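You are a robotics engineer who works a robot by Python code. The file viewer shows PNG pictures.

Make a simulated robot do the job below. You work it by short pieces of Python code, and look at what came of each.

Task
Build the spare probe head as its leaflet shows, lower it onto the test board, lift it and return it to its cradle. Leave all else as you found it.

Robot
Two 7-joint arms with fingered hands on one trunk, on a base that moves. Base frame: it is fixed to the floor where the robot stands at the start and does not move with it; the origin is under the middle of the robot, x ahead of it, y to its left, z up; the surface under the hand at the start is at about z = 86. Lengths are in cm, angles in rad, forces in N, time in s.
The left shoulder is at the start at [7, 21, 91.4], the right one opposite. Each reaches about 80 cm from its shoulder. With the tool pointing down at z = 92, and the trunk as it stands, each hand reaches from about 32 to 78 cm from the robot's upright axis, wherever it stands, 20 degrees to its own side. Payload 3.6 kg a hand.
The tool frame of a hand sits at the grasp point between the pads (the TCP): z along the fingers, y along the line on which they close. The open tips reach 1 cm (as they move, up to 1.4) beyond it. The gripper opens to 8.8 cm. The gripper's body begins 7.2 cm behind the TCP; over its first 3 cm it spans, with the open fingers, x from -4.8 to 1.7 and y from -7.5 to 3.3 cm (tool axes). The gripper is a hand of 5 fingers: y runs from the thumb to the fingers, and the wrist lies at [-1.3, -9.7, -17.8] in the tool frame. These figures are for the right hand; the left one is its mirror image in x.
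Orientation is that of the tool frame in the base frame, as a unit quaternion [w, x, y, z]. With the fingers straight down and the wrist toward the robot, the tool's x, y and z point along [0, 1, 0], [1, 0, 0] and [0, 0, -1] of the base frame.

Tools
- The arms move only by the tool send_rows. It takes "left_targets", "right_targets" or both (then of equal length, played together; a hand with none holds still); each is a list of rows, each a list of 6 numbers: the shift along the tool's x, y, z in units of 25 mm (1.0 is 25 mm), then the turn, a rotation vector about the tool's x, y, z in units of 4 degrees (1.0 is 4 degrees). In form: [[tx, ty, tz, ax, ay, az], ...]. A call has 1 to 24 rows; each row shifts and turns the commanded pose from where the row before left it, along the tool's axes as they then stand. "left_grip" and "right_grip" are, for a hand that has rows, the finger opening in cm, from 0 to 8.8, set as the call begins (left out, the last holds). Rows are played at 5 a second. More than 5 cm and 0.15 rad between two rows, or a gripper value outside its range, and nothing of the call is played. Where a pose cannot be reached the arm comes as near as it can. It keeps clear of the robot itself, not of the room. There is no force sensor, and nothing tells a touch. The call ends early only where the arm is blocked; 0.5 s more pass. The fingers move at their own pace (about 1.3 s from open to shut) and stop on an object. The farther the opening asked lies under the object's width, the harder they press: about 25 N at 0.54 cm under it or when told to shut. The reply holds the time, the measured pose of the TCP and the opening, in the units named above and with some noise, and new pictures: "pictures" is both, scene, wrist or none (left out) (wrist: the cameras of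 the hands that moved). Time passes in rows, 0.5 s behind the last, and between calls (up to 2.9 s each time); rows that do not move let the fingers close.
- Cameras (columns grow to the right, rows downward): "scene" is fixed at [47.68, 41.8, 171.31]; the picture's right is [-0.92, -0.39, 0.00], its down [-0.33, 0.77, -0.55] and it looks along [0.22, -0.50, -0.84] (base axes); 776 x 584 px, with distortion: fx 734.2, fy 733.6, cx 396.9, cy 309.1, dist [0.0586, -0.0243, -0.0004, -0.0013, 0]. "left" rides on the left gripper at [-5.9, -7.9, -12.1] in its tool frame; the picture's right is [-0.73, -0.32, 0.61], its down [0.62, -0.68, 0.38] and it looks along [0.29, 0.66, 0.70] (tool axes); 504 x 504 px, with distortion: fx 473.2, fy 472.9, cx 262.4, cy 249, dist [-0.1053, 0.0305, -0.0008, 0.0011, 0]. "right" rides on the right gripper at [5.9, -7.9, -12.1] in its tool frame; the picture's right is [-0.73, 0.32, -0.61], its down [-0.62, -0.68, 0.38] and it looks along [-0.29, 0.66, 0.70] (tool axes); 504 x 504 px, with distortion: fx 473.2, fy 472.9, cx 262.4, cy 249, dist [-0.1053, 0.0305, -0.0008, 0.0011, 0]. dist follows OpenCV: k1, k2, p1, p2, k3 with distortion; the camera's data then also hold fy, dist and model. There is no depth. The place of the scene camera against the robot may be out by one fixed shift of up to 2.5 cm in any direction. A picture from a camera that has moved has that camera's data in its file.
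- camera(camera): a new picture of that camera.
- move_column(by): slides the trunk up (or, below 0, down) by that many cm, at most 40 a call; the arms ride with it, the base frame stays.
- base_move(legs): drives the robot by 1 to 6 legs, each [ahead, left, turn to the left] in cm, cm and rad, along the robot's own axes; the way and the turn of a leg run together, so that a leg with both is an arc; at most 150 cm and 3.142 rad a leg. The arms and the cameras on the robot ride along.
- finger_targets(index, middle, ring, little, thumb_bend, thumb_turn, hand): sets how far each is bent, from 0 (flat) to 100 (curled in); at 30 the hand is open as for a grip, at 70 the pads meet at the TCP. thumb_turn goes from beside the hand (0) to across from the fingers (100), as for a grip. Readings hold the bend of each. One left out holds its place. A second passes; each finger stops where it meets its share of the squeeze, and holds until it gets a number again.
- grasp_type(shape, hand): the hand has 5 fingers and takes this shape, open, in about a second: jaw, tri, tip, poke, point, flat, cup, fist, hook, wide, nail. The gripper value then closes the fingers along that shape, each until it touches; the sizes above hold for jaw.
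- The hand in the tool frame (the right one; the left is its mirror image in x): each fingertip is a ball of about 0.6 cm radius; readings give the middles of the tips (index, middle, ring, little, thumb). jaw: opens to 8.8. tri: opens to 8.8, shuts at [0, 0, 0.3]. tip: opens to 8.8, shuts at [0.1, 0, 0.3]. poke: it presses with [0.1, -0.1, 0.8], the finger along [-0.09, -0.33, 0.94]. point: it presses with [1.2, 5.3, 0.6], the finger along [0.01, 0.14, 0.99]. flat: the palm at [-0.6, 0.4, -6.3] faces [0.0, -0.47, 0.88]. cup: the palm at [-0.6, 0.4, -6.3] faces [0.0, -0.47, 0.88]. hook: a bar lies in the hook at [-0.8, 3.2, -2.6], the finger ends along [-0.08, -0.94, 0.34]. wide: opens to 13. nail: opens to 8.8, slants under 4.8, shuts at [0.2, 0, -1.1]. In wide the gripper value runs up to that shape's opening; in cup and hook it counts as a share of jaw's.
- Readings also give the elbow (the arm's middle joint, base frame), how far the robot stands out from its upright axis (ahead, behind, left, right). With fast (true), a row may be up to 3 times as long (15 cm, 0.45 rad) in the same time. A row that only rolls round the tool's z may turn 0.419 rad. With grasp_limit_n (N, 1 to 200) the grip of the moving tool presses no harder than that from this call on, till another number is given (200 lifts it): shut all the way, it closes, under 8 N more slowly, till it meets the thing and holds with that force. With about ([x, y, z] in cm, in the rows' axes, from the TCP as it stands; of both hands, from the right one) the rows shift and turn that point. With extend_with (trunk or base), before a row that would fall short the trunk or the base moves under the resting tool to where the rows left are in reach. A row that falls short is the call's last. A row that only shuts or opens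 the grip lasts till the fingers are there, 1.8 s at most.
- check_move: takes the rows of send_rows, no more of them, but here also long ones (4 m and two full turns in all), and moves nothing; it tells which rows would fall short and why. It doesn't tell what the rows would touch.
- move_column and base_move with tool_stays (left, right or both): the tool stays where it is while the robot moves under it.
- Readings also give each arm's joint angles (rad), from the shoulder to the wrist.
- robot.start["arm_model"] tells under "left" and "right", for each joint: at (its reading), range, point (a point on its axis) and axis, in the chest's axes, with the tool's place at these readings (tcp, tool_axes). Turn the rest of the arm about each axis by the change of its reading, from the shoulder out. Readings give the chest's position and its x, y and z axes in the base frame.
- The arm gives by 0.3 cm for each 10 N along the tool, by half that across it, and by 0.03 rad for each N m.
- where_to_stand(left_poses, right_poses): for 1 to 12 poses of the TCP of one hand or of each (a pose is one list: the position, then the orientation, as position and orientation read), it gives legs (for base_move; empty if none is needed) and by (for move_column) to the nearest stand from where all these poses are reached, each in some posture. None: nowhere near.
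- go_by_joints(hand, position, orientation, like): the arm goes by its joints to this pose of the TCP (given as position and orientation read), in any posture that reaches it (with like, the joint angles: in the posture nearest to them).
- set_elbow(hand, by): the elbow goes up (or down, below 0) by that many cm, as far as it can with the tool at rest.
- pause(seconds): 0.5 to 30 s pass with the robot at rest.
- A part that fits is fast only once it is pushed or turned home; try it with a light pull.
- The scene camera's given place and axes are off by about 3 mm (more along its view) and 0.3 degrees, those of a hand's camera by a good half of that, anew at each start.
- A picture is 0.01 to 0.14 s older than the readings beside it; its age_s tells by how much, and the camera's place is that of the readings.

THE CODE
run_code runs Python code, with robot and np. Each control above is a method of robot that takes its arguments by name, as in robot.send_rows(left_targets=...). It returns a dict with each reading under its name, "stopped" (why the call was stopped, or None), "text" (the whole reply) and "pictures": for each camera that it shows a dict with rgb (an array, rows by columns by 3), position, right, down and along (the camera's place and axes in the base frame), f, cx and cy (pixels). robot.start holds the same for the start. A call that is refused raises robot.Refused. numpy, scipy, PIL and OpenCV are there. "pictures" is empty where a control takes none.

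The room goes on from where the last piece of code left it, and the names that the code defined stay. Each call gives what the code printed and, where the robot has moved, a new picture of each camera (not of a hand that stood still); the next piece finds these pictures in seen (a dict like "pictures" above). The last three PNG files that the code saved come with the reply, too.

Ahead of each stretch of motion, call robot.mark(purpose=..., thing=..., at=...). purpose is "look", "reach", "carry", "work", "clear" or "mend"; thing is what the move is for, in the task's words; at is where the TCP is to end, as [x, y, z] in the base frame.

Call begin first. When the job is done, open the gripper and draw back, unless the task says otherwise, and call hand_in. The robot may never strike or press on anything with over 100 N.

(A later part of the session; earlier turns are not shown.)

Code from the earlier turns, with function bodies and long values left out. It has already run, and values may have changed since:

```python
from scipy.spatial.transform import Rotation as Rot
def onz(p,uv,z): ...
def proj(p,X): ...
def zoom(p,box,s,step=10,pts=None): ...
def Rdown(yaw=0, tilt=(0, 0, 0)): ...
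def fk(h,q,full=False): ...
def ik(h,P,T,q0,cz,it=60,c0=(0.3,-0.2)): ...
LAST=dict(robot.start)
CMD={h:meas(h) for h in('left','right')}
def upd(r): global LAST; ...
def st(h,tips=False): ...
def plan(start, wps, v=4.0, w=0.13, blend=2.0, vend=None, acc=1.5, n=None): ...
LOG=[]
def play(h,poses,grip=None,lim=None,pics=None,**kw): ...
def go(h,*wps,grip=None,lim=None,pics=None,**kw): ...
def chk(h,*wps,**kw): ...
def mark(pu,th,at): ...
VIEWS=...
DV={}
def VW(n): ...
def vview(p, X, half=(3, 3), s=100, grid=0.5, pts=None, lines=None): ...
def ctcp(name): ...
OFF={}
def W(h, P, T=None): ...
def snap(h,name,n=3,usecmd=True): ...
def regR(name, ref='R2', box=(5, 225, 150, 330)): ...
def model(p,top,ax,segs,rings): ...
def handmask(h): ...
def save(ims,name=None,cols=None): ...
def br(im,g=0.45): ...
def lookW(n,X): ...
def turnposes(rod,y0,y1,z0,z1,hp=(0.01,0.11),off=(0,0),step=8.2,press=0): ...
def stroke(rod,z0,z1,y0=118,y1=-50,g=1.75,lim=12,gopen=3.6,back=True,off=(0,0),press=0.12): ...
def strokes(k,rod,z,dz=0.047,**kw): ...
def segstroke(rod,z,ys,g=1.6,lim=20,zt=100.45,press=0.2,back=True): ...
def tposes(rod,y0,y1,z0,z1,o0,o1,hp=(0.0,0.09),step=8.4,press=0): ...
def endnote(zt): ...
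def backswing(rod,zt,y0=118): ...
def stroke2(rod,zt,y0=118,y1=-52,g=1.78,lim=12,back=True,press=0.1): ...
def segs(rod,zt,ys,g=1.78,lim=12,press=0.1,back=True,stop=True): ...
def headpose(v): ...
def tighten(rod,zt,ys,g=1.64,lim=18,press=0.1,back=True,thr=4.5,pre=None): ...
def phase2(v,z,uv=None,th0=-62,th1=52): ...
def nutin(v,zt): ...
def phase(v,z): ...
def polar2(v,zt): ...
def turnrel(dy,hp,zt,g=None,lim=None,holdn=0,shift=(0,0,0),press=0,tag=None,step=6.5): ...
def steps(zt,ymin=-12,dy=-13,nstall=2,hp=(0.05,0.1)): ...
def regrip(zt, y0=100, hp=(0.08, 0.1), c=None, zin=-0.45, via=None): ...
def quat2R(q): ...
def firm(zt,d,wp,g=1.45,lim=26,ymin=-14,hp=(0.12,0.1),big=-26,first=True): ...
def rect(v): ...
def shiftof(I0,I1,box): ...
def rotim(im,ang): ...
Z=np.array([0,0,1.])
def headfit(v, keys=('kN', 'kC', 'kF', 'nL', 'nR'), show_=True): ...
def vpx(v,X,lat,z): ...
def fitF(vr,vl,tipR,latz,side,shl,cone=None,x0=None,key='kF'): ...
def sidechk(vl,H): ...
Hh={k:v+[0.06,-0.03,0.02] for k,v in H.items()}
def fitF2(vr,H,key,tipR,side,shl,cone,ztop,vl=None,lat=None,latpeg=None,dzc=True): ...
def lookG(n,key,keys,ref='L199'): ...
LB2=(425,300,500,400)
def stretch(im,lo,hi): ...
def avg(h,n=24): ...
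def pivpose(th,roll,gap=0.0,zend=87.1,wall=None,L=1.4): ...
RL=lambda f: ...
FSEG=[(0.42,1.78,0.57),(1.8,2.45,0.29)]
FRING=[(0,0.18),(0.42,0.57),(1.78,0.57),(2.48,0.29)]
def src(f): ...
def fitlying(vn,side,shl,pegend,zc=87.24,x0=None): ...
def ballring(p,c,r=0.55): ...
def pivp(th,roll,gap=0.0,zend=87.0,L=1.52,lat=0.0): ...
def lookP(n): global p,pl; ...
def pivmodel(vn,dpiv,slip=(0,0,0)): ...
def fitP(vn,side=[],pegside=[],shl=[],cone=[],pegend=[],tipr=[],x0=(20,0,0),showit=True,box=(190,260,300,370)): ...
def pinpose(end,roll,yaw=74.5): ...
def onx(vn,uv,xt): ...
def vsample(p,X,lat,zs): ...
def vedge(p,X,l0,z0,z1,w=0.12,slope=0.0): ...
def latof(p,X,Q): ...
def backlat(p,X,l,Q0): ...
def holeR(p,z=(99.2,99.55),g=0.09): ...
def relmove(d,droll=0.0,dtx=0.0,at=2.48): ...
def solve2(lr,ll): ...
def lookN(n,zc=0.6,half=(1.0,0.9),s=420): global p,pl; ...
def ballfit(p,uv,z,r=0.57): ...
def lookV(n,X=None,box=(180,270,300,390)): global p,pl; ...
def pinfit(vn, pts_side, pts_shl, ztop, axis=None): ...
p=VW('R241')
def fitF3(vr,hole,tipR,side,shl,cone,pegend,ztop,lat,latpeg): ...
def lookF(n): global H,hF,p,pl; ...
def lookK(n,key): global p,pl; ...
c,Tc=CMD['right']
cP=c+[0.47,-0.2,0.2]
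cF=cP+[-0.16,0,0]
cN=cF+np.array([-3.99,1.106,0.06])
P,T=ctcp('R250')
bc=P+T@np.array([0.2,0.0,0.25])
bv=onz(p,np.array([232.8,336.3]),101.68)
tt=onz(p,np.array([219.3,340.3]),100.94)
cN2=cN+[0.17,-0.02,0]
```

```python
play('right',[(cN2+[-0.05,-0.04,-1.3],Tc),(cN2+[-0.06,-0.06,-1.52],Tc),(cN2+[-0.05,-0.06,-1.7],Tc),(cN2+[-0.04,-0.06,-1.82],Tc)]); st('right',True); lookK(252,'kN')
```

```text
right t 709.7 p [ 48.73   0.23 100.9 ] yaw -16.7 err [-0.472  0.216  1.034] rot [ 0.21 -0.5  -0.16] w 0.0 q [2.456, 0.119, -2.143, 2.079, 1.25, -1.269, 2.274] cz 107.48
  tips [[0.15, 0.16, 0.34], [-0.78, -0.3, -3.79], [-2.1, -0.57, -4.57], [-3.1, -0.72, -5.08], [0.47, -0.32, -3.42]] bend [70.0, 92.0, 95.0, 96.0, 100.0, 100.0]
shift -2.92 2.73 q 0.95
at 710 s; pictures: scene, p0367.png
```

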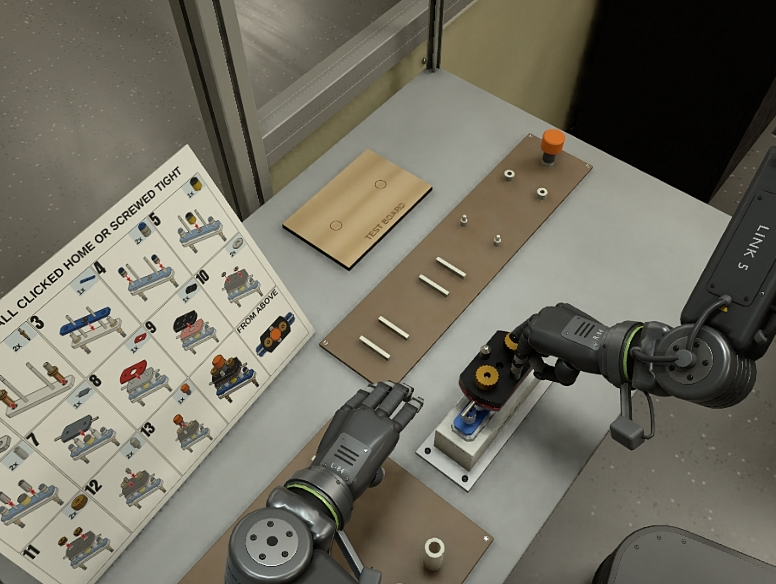

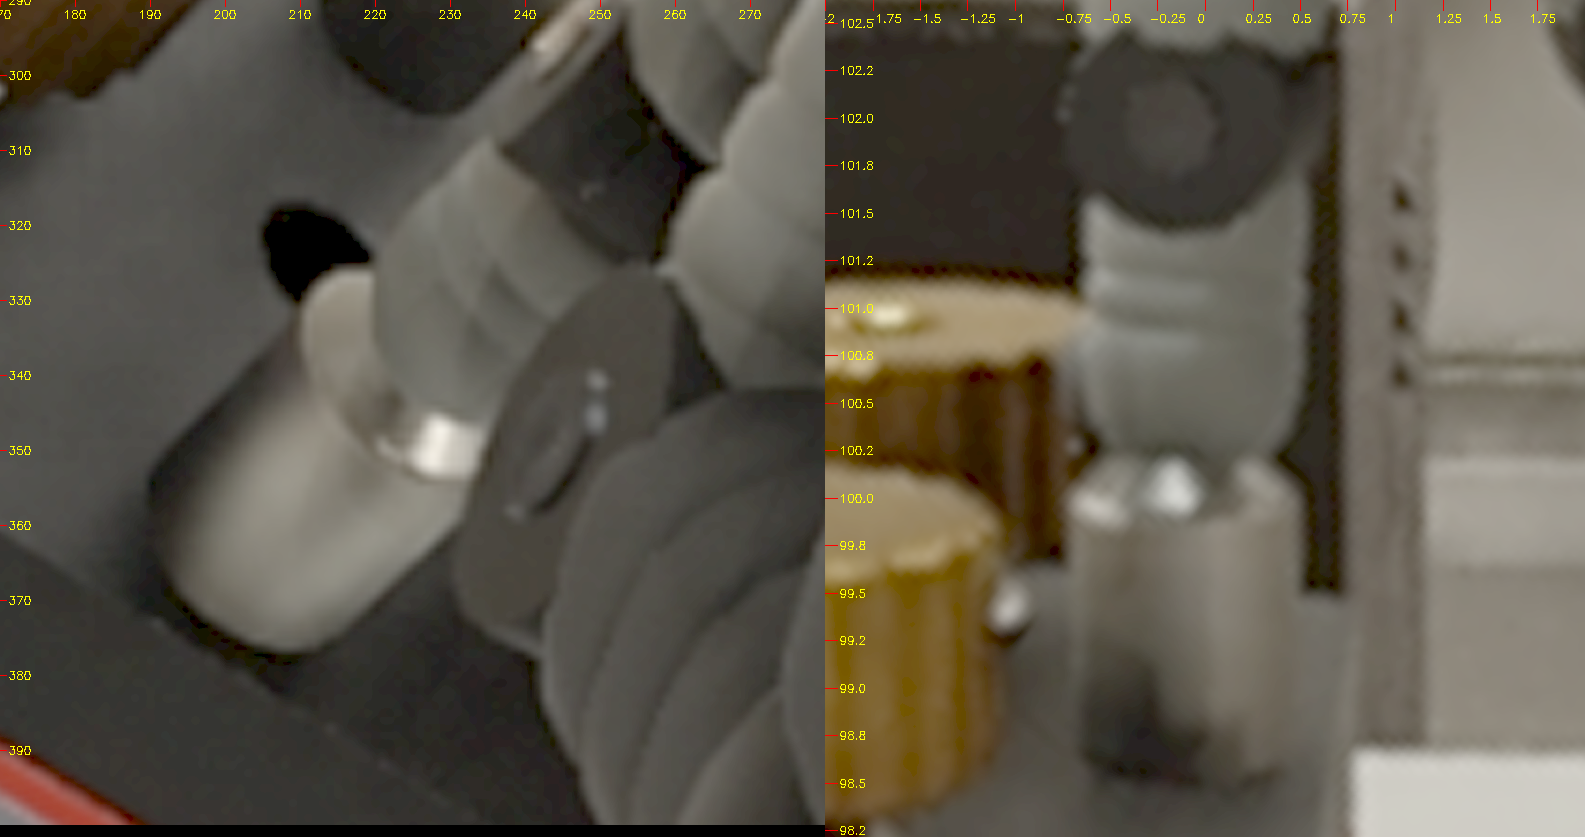

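```python
OFF['right']=(np.array([-0.33,0.08,0.12]),np.eye(3)); Tk=Rdown(-15.5); Vc=np.array([-0.03,0.15,0.28]); kNt=np.array([48.90,0.46,100.4]); kFt=np.array([52.89,-0.645,100.4])
gN=W('right',kNt+[0,0,-0.72]-Tk@Vc,Tk); mark('reach','first steel fitting, for a light pull',gN[0])
c,Tc=CMD['right']; go('right',(c+[0,0,2.2],Tc),(gN[0]+[0,0,3.1],Tk),v=1.4,w=0.12,acc=0.8,blend=0.5)
upd(robot.grasp_type(shape='tri',hand='right'))
play('right',[CMD['right']]*2+plan(CMD['right'],[(gN[0]+[0,0,2.2],Tk)],n=4),grip=1.5,lim=30); st('right',True)
lookV(253)
```

```text
right t 715.4 p [ 48.78   0.62 102.09] yaw -15.7 err [-0.313  0.171  0.05 ] rot [-0.14  0.18 -0.19] w 1.47 q [2.389, 0.187, -2.046, 1.827, 1.655, -1.267, 1.796] cz 107.33
  tips [[0.7, 1.34, 0.29], [-0.68, 1.32, 0.24], [-2.1, -0.57, -4.57], [-3.06, -0.69, -5.23], [-0.04, -1.43, 0.3]] bend [63.0, 64.0, 95.0, 96.0, 63.0, 100.0]
shift -1.09 -0.85 q 0.97
at 715 s; pictures: scene, right, p0368.png
```

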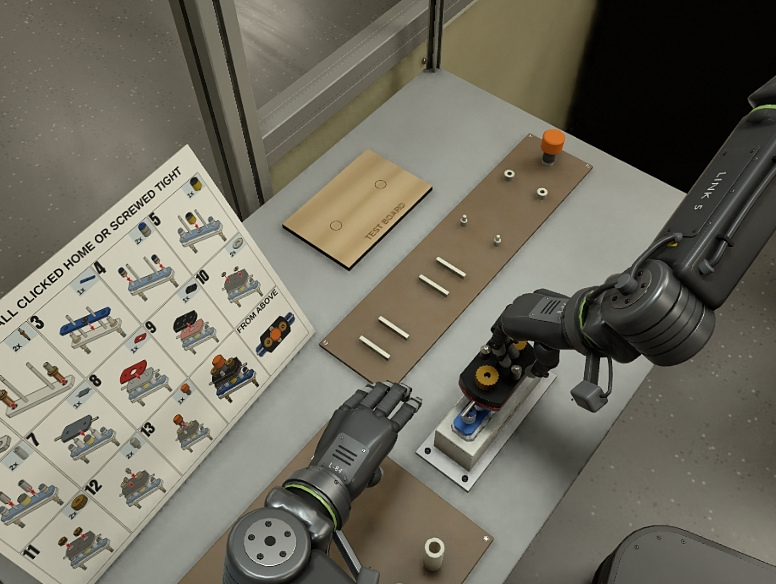

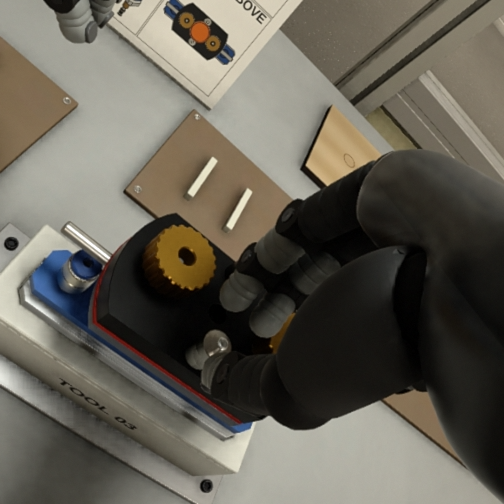

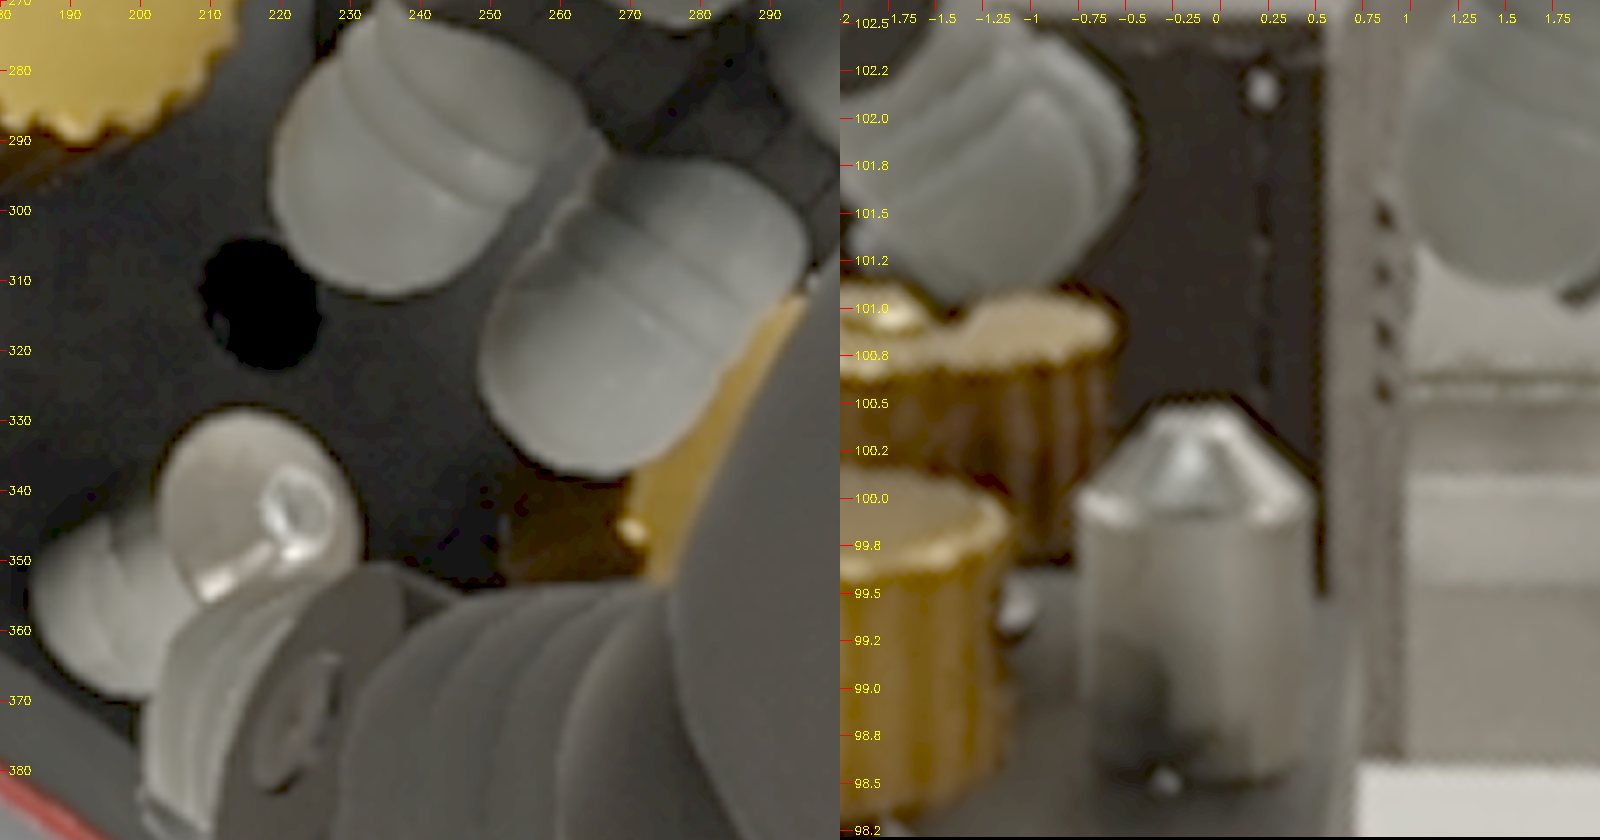

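```python
P,T=ctcp('R253'); tt=onz(p,np.array([222.8,343.]),100.46); d=tt-(P+T@Vc); print(d)
c,Tc=CMD['right']; gN=(np.r_[c[:2]+[(d[0]+0.14)/2,d[1]],c[2]-2.05],Tc)
go('right',(gN[0]+[0,0,1.3],Tc),gN,v=0.9,acc=0.6,blend=0.3)
play('right',[gN]*2,grip=0.55,lim=8); st('right',True)
snap('left','L254',10,usecmd=False); regR('L254',ref='L199',box=LB2); snap('right','R254',6)
mark('work','first steel fitting, light pull',gN[0]+[0,0,0.4])
play('right',[(gN[0]+[0,0,0.22],Tc),(gN[0]+[0,0,0.45],Tc)]); st('right',True)
snap('left','L255',10,usecmd=False); regR('L255',ref='L199',box=LB2); snap('right','R255',6)
save([br(vview(VW(v),Hh['kN']+[0,0,0.8],(1.6,2.0),190,0.25),0.4) for v in ('L253','L254','L255')])
```

```text
[ 0.171 -0.127 -1.334]
right t 717.9 p [48.87  0.38 99.99] yaw -15.7 err [-0.379  0.058 -0.   ] rot [-0.14  0.18 -0.19] w 0.75 q [2.372, 0.175, -2.084, 1.852, 1.62, -1.229, 1.838] cz 107.3
  tips [[0.68, 0.92, 0.22], [-0.8, 0.87, 0.39], [-2.07, -0.54, -5.17], [-3.04, -0.67, -5.72], [-0.01, -0.91, 0.21]] bend [68.0, 68.0, 99.0, 100.0, 67.0, 100.0]
shift -1.14 -0.79 q 0.96
right t 718.9 p [ 49.09   0.42 100.3 ] yaw -15.7 err [-0.159  0.098 -0.14 ] rot [-0.14  0.18 -0.19] w 0.69 q [2.374, 0.176, -2.079, 1.847, 1.625, -1.232, 1.831] cz 107.3
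  tips [[0.68, 0.92, 0.22], [-0.83, 0.89, 0.34], [-2.09, -0.39, -5.54], [-3.11, -0.41, -5.85], [-0.02, -0.86, 0.2]] bend [68.0, 67.0, 100.0, 100.0, 67.0, 100.0]
shift -1.17 -1.15 q 0.96
at 719 s; pictures: scene, right, p0369.png
```

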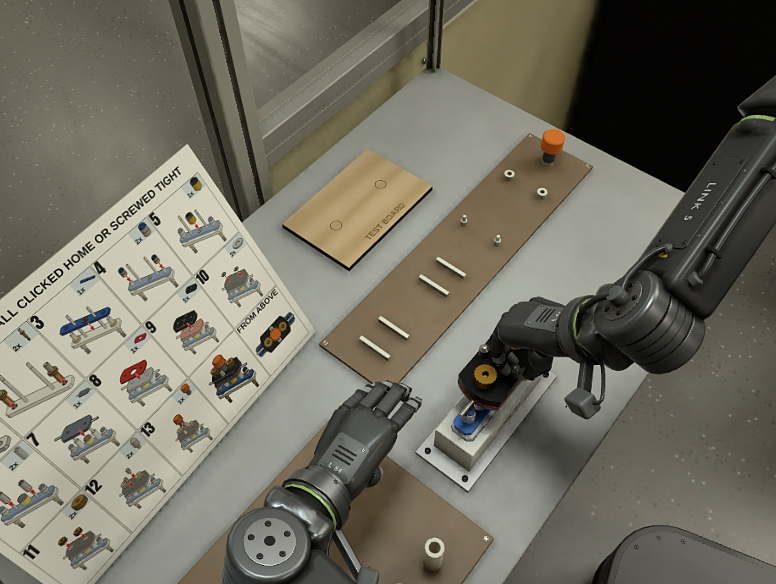

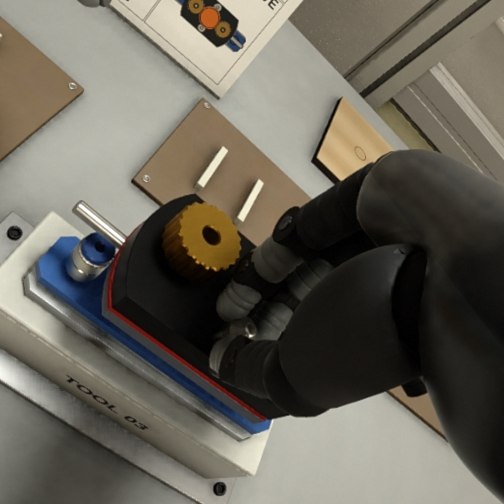

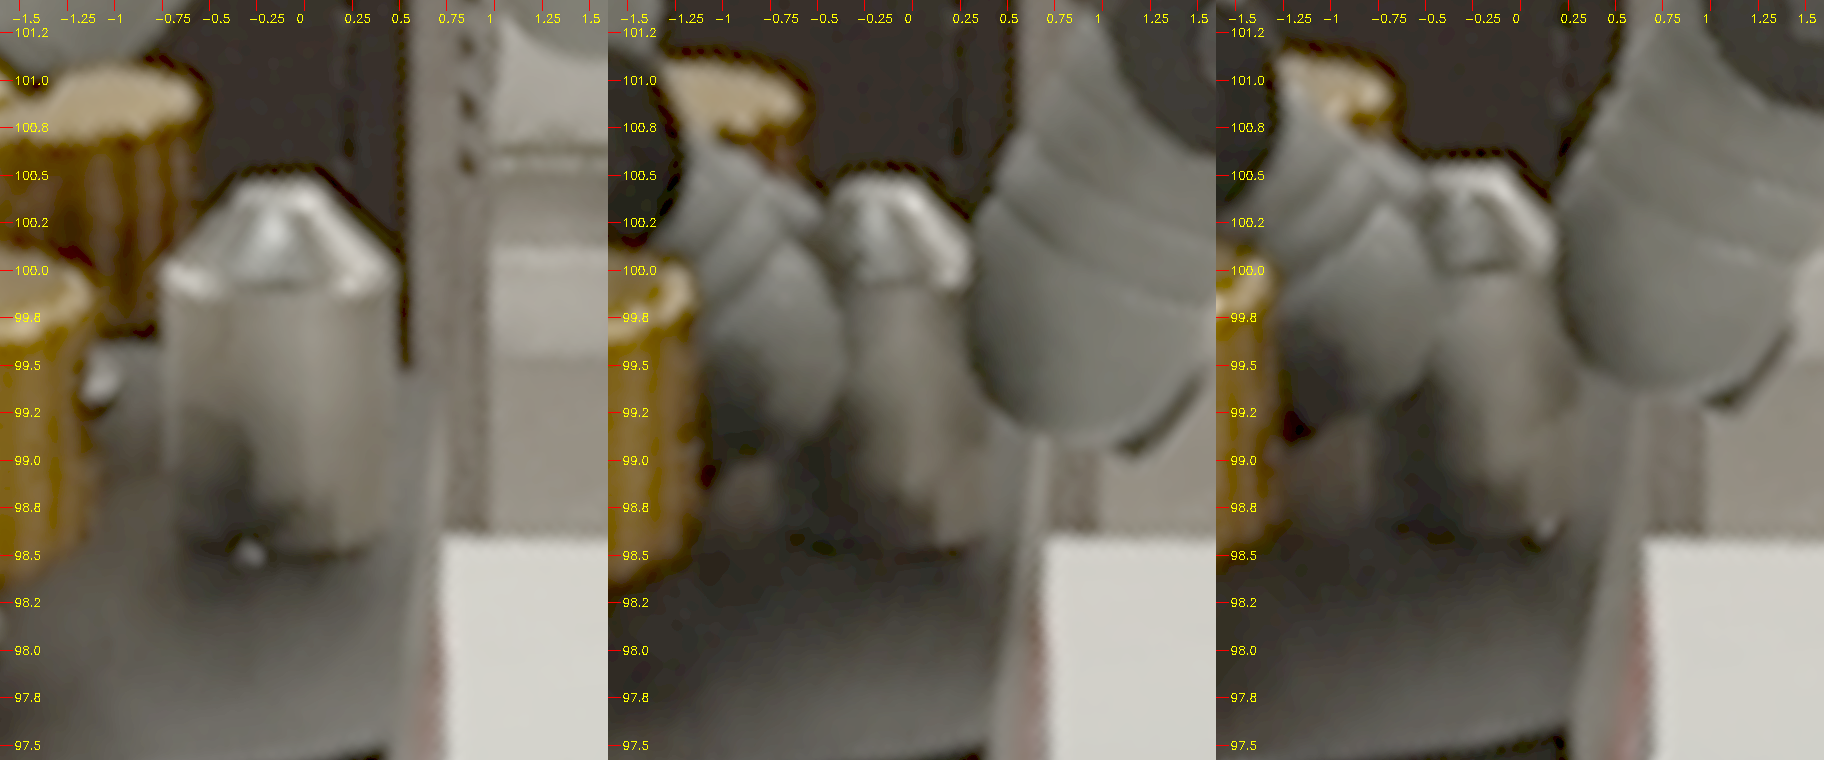

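```python
play('right',[(gN[0]+[0,0,0.15],Tc)]); play('right',[(gN[0]+[0,0,0.15],Tc)]*2,grip=1.45,lim=30)
gF=(gN[0]+[3.99,-1.106-0.02,0.03],Tc); mark('reach','second steel fitting, for a light pull',gF[0])
go('right',(gN[0]+[0,0,2.2],Tc),(gF[0]+[0,0,2.2],Tc),(gF[0]+[0,0,0.0],Tc),v=1.3,acc=0.6,blend=0.5); st('right',True)
lookV(256,Hh['kF'])
```

```text
right t 723.7 p [ 52.83  -0.64 100.05] yaw -15.7 err [-0.409  0.164  0.03 ] rot [-0.14  0.18 -0.19] w 1.36 q [2.318, 0.185, -2.112, 1.728, 1.602, -1.206, 1.723] cz 107.33
  tips [[0.74, 1.28, 0.3], [-0.84, 1.24, 0.33], [-2.12, -0.64, -4.57], [-3.08, -0.66, -5.14], [0.07, -1.34, 0.34]] bend [64.0, 64.0, 95.0, 96.0, 64.0, 100.0]
shift -0.93 -0.85 q 0.97
at 724 s; pictures: scene, right, p0370.png
```

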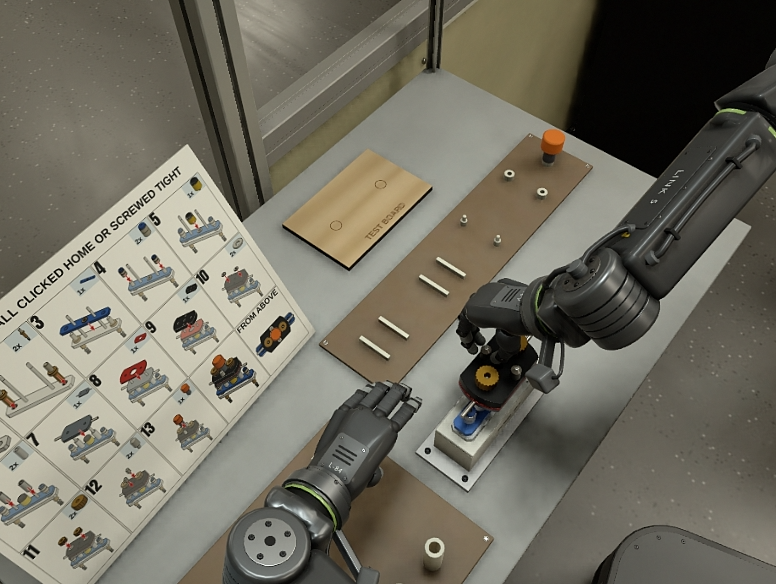

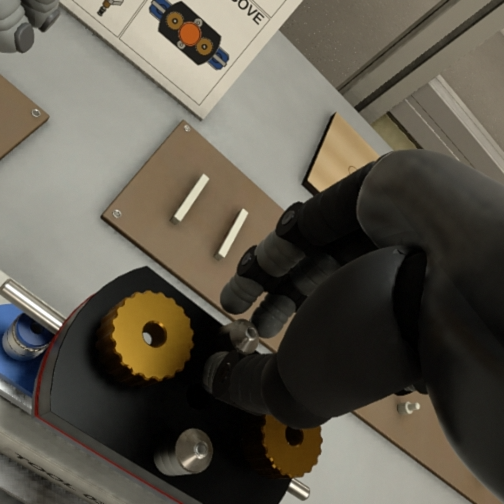

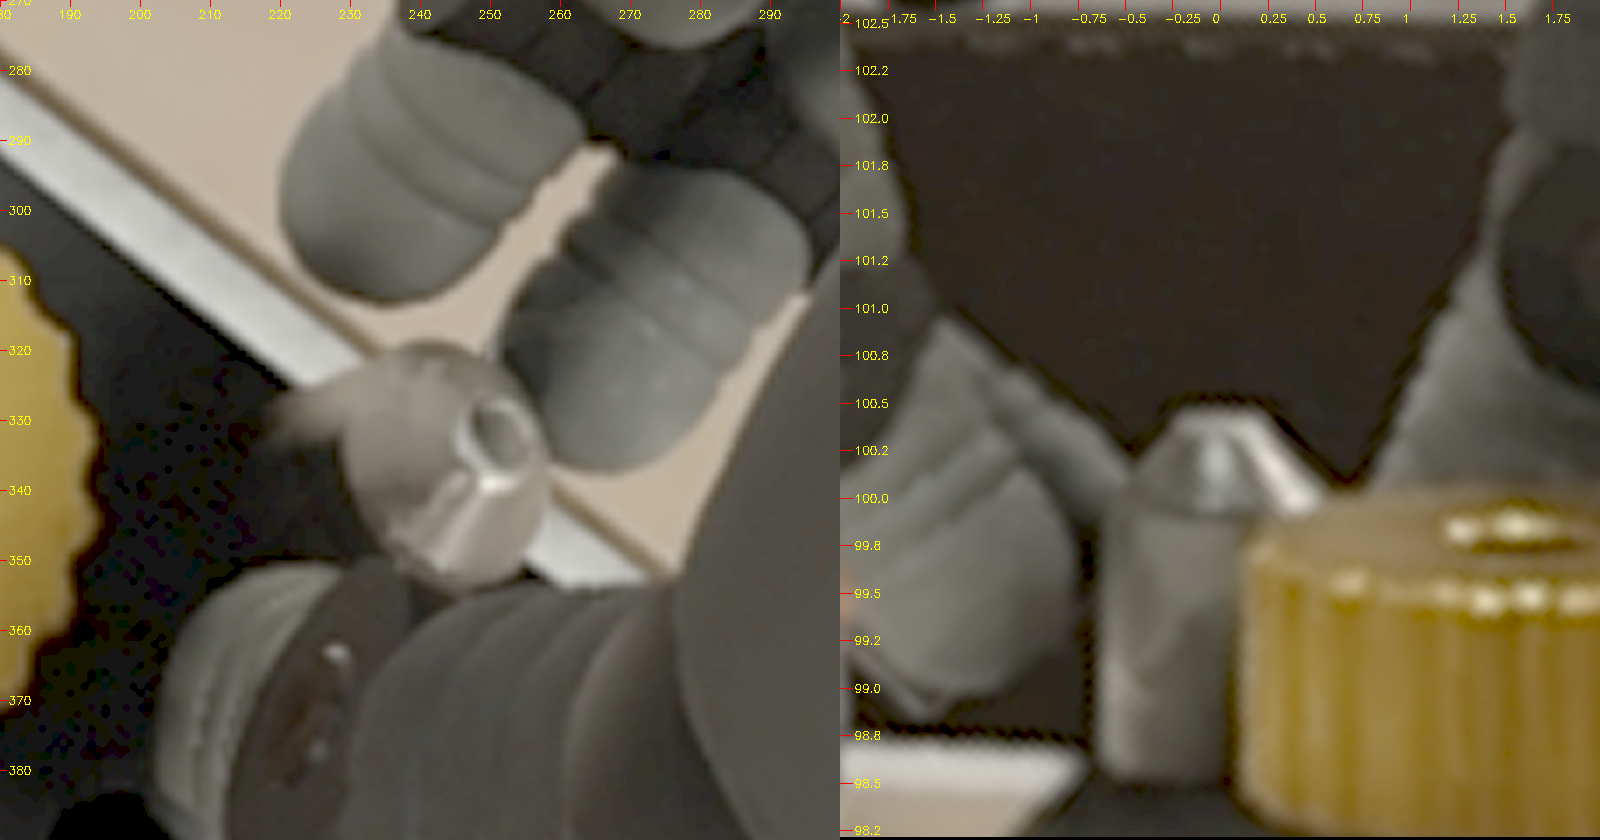

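```python
play('right',[gF]*2,grip=0.55,lim=8); st('right',True)
snap('left','L257',10,usecmd=False); regR('L257',ref='L199',box=LB2); snap('right','R257',6)
mark('work','second steel fitting, light pull',gF[0]+[0,0,0.5])
play('right',[(gF[0]+[0,0,0.25],Tc),(gF[0]+[0,0,0.52],Tc)]); st('right',True)
snap('left','L258',10,usecmd=False); regR('L258',ref='L199',box=LB2); snap('right','R258',6)
save([br(vview(VW(v),Hh['kF']+[0,0,0.8],(1.6,2.0),190,0.25),0.4) for v in ('L256','L257','L258')])
```

```text
right t 725.1 p [ 52.83  -0.58 100.05] yaw -15.7 err [-0.409  0.224  0.03 ] rot [-0.14  0.18 -0.19] w 0.79 q [2.32, 0.185, -2.112, 1.728, 1.602, -1.206, 1.724] cz 107.34
  tips [[0.66, 0.86, 0.25], [-0.77, 0.91, 0.37], [-2.16, -0.6, -5.14], [-3.0, -0.76, -5.65], [0.13, -0.86, 0.18]] bend [68.0, 68.0, 99.0, 100.0, 67.0, 100.0]
shift -1.77 -0.21 q 0.96
right t 726.1 p [ 52.99  -0.64 100.8 ] yaw -15.7 err [-0.249  0.164  0.26 ] rot [-0.   -0.   -0.19] w 0.82 q [2.325, 0.188, -2.103, 1.717, 1.613, -1.215, 1.709] cz 107.35
  tips [[0.69, 0.53, 0.15], [-0.76, 0.81, 0.27], [-2.14, -0.52, -5.35], [-3.02, -0.51, -5.88], [0.02, -0.33, 0.06]] bend [71.0, 68.0, 100.0, 100.0, 65.0, 100.0]
shift -1.92 0.68 q 0.95
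at 726 s; pictures: scene, right, p0371.png
```

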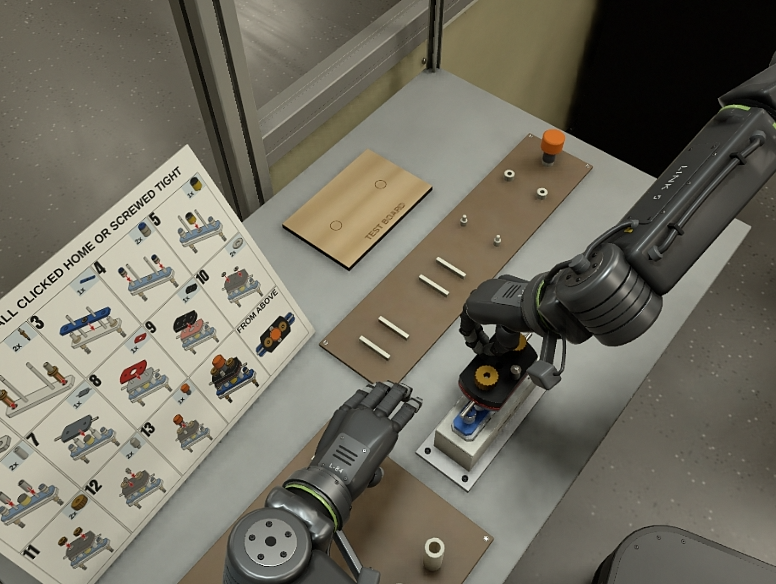

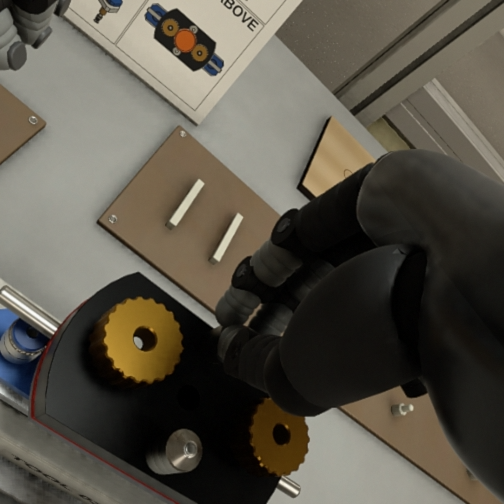

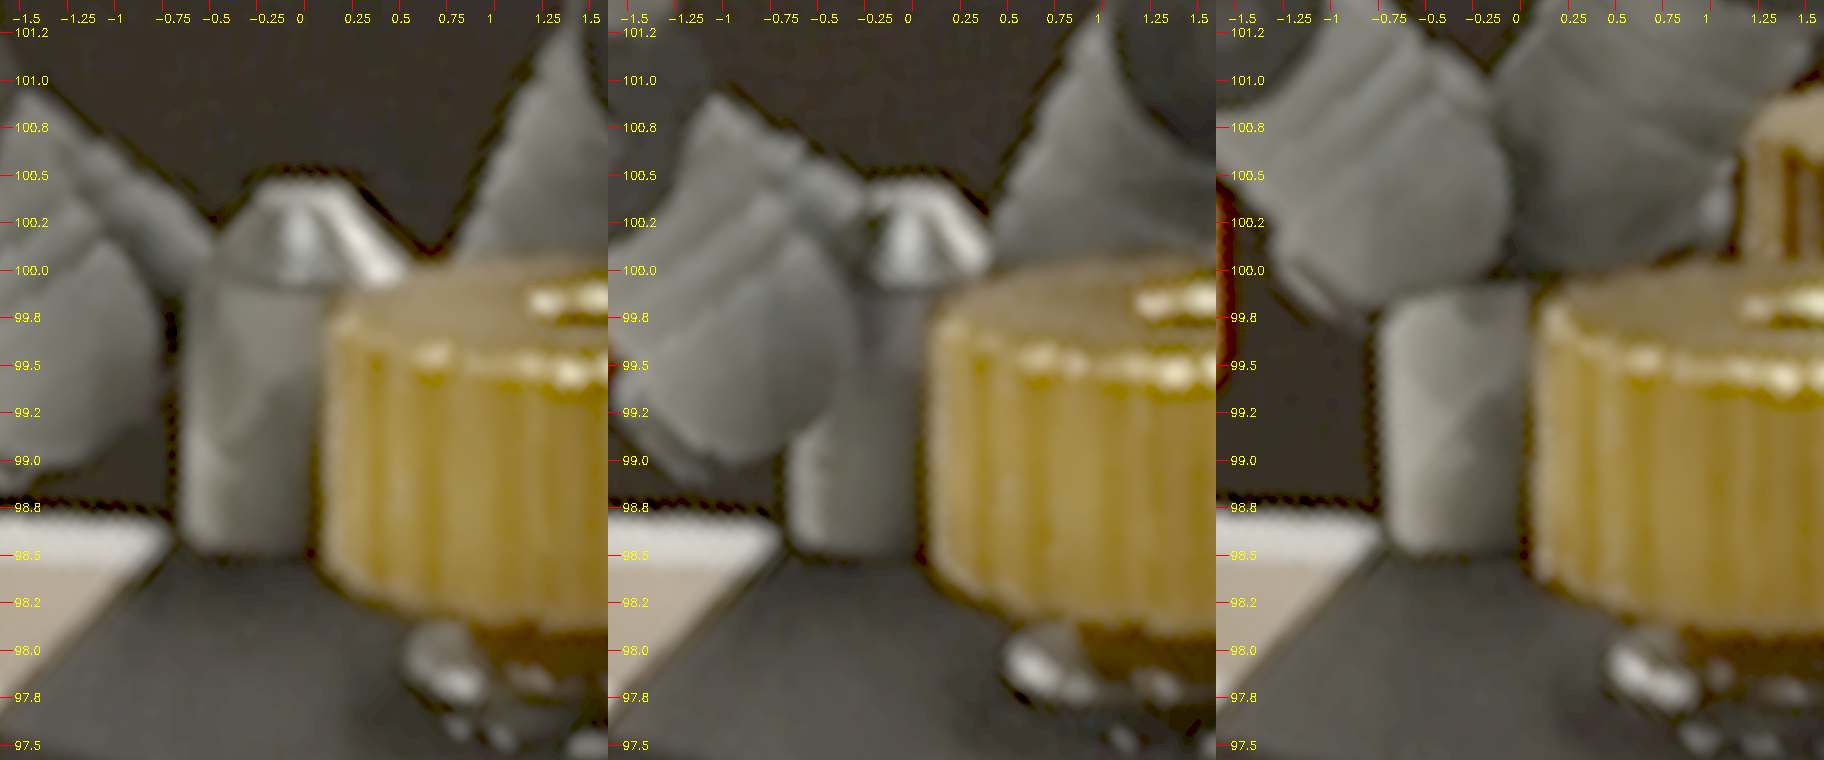

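```python
kc=np.array([56.7,-44.6,90.0]); ims=[]
for v in VIEWS:
    if v[0] in 'RL' and v[1:].isdigit():
        q=VW(v); 
        if (kc-q['position'])@q['along']<5: continue
        uv=proj(q,kc); dd=np.linalg.norm(kc-q['position'])
        if 30<uv[0]<474 and 30<uv[1]<474 and dd<36 and not handmask(VIEWS[v][0])[int(uv[1]),int(uv[0])]: ims.append((dd,v,uv.round(),q['position'].round()))
for i in sorted(ims,key=lambda x:x[0])[:14]: print(i)
snap('scene','S259',8); S=VW('S259')
save([br(vview(VW(v),kc,(2.6,3.6),110,0.5),0.6) for v in ('R187','L250','S259')])
```

```text
at 726 s; pictures: p0372.png
```

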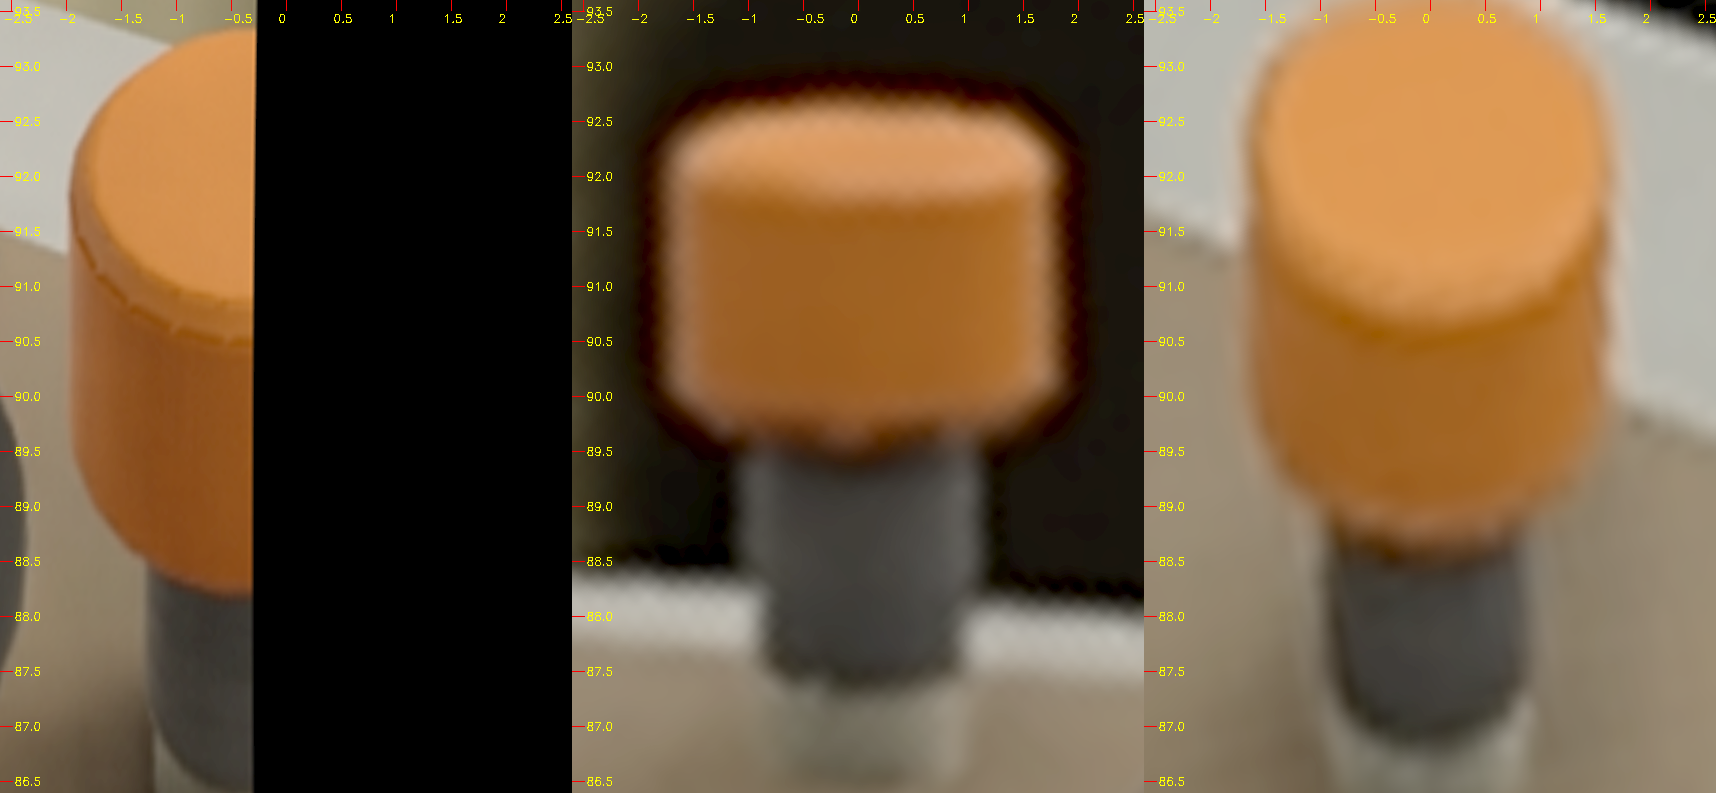

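```python
def quat(T):
    x,y,z,w=Rot.from_matrix(T).as_quat(); return [float(w),float(x),float(y),float(z)]
tb=np.array([80.36,-24.8]); rc=np.array([50.9,-0.09])
for z in (97.9,102.3):
    for lean in (0,8,14):
        T=Rdown(-15.5,(-lean,0,0)); 
        if lean==8 and z<100: print(T[:,2])
        ps=[[*rc,z,*quat(T)],[*rc,z+6,*quat(T)],[*tb,z+2,*quat(T)],[*tb,z-0.3,*quat(T)]]
        r=robot.where_to_stand(right_poses=[[float(v) for v in q] for q in ps]); print(z,lean,r['text'].replace('\n',' | ')[:200])
print([l for l in robot.start['text'].split('\n') if 'stands' in l])
save([br(VIEWS['L0'][1]['rgb'],0.6),br(VIEWS['R0'][1]['rgb'],0.6),br(zoom(S,(480,250,776,584),1.5,0),0.5)])
```

```text
97.9 0 legs: [[22.5, 0.0, 0.0]] | by: 0.0
[ 0.134 -0.037 -0.99 ]
97.9 8 legs: [[15.0, 0.0, 0.0]] | by: 0.0
97.9 14 legs: [[15.0, 0.0, 0.0]] | by: 0.0
102.3 0 legs: [[22.5, 0.0, 0.0]] | by: 0.0
102.3 8 legs: [[15.0, 0.0, 0.0]] | by: 0.0
102.3 14 legs: [[15.0, 0.0, 0.0]] | by: 0.0
['stands out: [63.2, 26.7, 31.1, 51.5]']
at 726 s; pictures: scene, p0373.png
```

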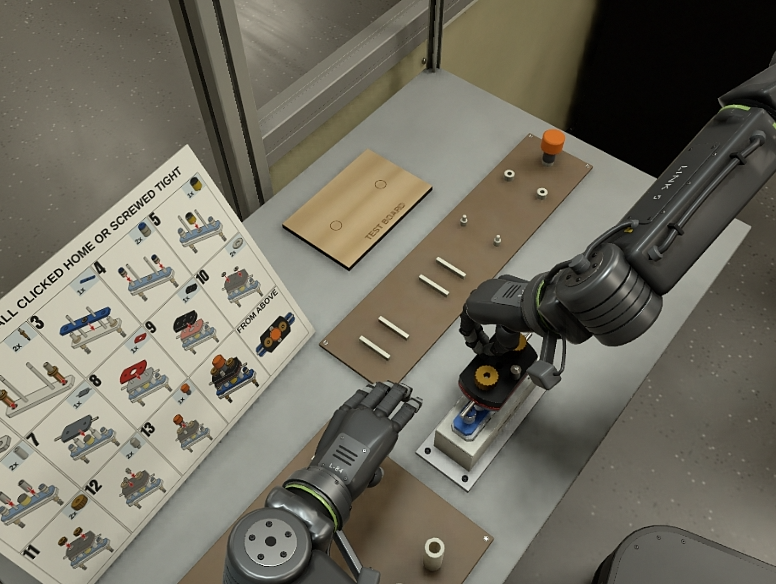

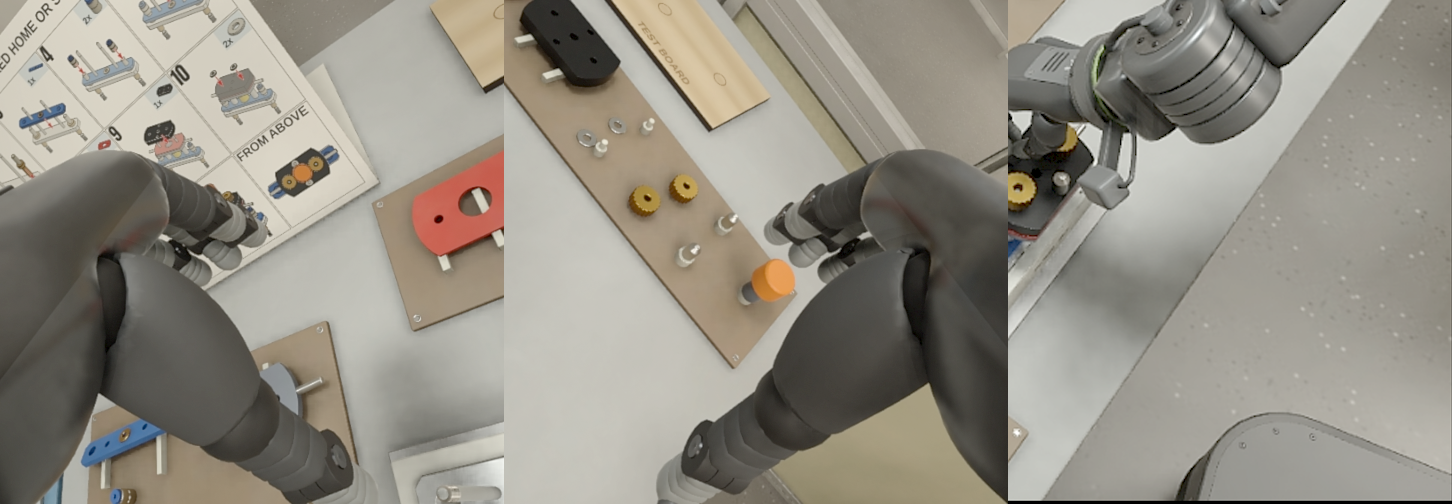

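```python
for uv in [(440,70),(750,228),(510,583),(520,108)]: print(uv,onz(S,np.array(uv,float),86.03).round(1))
for z in (20,25,30,35): print(z,[onz(S,np.array(uv,float),z).round(1)[:2] for uv in [(776,568),(690,532),(650,526),(622,542),(602,583)]])
OFF['right']=(np.array([-0.38,0.2,0.05]),np.eye(3)); kt=np.array([56.72,-44.6,92.25]); Tk=Rdown(-15.5); Vk=np.array([-0.03,0.0,0.3])
pre=W('right',kt+[0,0,1.6]-Tk@Vk,Tk); c,Tc=CMD['right']
wps=[(c+[0,0,2.2],Tc),(np.array([54.5,-10,102.5]),Tk),(pre[0]+[0,2,3.5],Tk),pre]; chk('right',*wps)
qs=np.array(LAST['right_joint angles'])
for P,T in plan(CMD['right'],wps,n=8):
    qs,ok=ik('right',P,T,qs,107.3,100,c0=(0.53,0.03)); _,_,pts,_=fk('right',qs,True); print(P.round(1),ok,qs.round(2),'elbow',(pts[3]+[0.5,0,107.2]).round(0))
```

```text
(440, 70) [ 80.6 -59.4  86. ]
(750, 228) [ 25.4 -44.2  86. ]
(510, 583) [41.9 18.2 86. ]
(520, 108) [ 64.7 -55.7  86. ]
20 [array([ -8.3, -23.6]), array([  8.4, -23.9]), array([ 16.1, -21.9]), array([ 20.5, -16.4]), array([22.3, -7. ])]
25 [array([ -6.5, -21.5]), array([  9.7, -21.8]), array([ 17.1, -19.8]), array([ 21.4, -14.5]), array([23.1, -5.4])]
30 [array([ -4.7, -19.3]), array([ 10.9, -19.6]), array([ 18.1, -17.7]), array([ 22.2, -12.6]), array([23.9, -3.8])]
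35 [array([ -2.9, -17.2]), array([ 12.1, -17.5]), array([ 19. , -15.6]), array([ 23.1, -10.7]), array([24.6, -2.2])]
every row is in reach
right fingertips at the last pose, as now bent (base frame): [[57.5, -44.1, 94.0], [57.3, -45.6, 93.9], [55.7, -46.5, 99.6], [55.5, -47.3, 100.1], [56.4, -44.5, 94.2]]
[ 53.4  -2.3 102.7] True [ 2.35  0.24 -2.1   1.71  1.63 -1.22  1.64] elbow [ 30. -26. 128.]
[ 54.5  -9.8 102.5] True [ 2.37  0.44 -2.17  1.81  1.57 -1.18  1.55] elbow [ 28. -32. 127.]
[ 55.1 -17.4 101.4] True [ 2.4   0.64 -2.26  1.87  1.5  -1.13  1.43] elbow [ 26. -37. 125.]
[ 55.7 -25.  100.3] True [ 2.41  0.82 -2.34  1.87  1.44 -1.09  1.27] elbow [ 24. -42. 123.]
[ 56.3 -32.7  99.1] True [ 2.43  0.98 -2.4   1.8   1.42 -1.04  1.06] elbow [ 21. -45. 120.]
[ 56.9 -40.   98. ] True [ 2.42  1.1  -2.43  1.67  1.45 -0.99  0.83] elbow [ 19. -47. 118.]
[ 57.1 -43.8  95.8] True [ 2.38  1.15 -2.45  1.6   1.46 -0.93  0.72] elbow [ 19. -48. 116.]
[ 57.1 -44.8  94.1] True [ 2.35  1.16 -2.46  1.58  1.45 -0.88  0.71] elbow [ 19. -48. 115.]
at 726 s; pictures: scene
```

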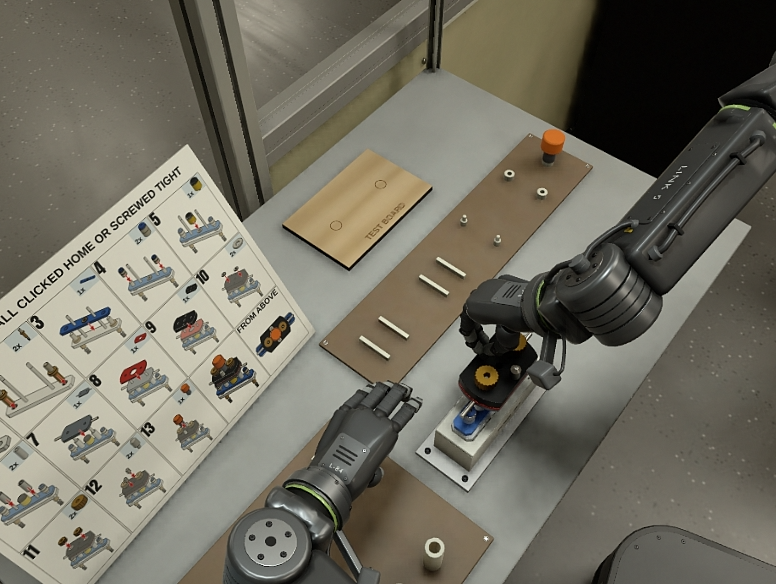

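```python
E=np.array([l[2]['right_elbow'] for l in LOG if l[0]=='right']); i=np.argsort(E[:,1])[:6]; print(E[i])
save([br(VW('L250')['rgb'],0.5),br(VW('R239')['rgb'],0.6),br(VW('R187')['rgb'],0.6)])
```

```text
[[ 18.63 -49.36 110.44]
 [ 18.63 -49.36 110.44]
 [ 18.79 -49.19 110.9 ]
 [ 21.25 -47.96 111.9 ]
 [ 21.62 -47.79 111.73]
 [ 21.86 -47.61 111.14]]
at 726 s; pictures: p0374.png
```

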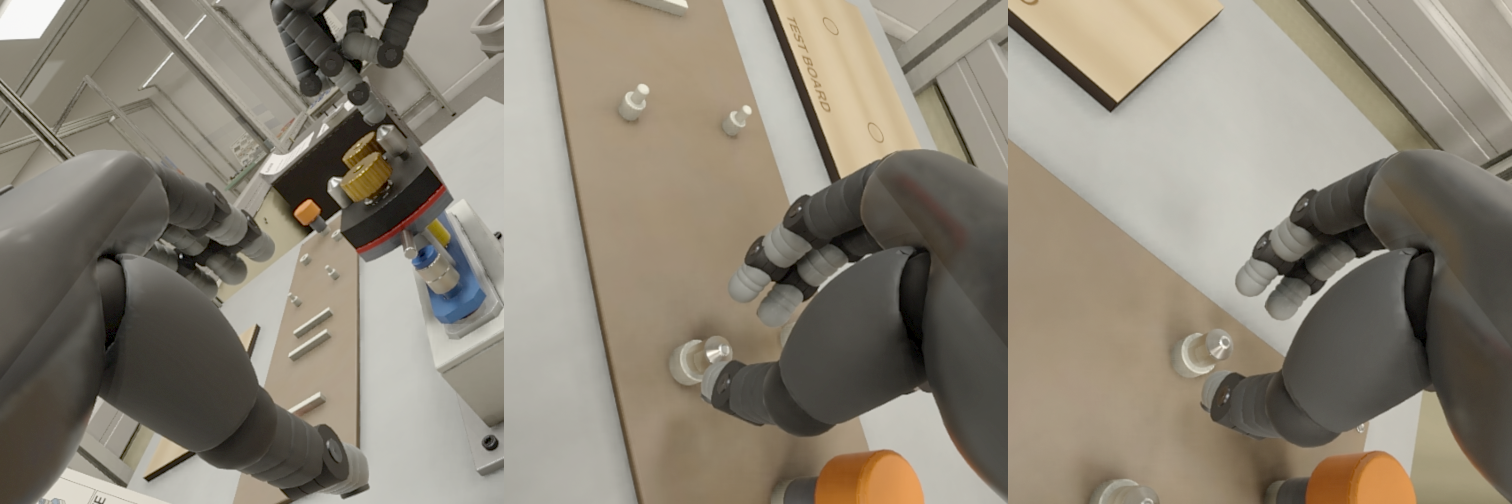

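```python
mark('reach','orange knob',kt+[0,0,-0.7]); c,Tc=CMD['right']
ps=plan(CMD['right'],wps,v=4.0,acc=1.0,blend=2.5)
play('right',ps,grip=4.8,lim=30); st('right',True)
snap('right','R260',10); snap('left','L260',10,usecmd=False); regR('L260',ref='L199',box=LB2); DV['R260']=DV['R191'].copy(); p=VW('R260'); pl=VW('L260')
KSEG=[(0.15,2.25,1.67),(2.35,4.65,0.97)]; KRING=[(0,1.5),(0.17,1.67),(2.25,1.67),(4.65,0.97)]
save([br(zoom(p,(120,270,300,450),5.5,10,pts=proj(p,model(p,kt,Z,KSEG,KRING))),0.6),br(vview(pl,Hh['kC']+[0,0,0.8],(3.2,2.0),140,0.25),0.4)])
```

```text
right t 730.8 p [ 56.51 -44.51  94.15] yaw -15.7 err [-0.598  0.261  0.05 ] rot [-0.07  0.09 -0.19] w 4.73 q [2.117, 1.251, -2.119, 1.62, 1.325, -1.019, 0.717] cz 107.6
  tips [[0.79, 2.94, 0.27], [-0.84, 2.91, 0.43], [-2.13, -0.62, -4.7], [-3.07, -0.74, -5.21], [0.01, -3.15, 0.14]] bend [48.0, 49.0, 95.0, 96.0, 49.0, 100.0]
shift -0.3 0.84 q 0.96
at 731 s; pictures: scene, right, p0375.png
```

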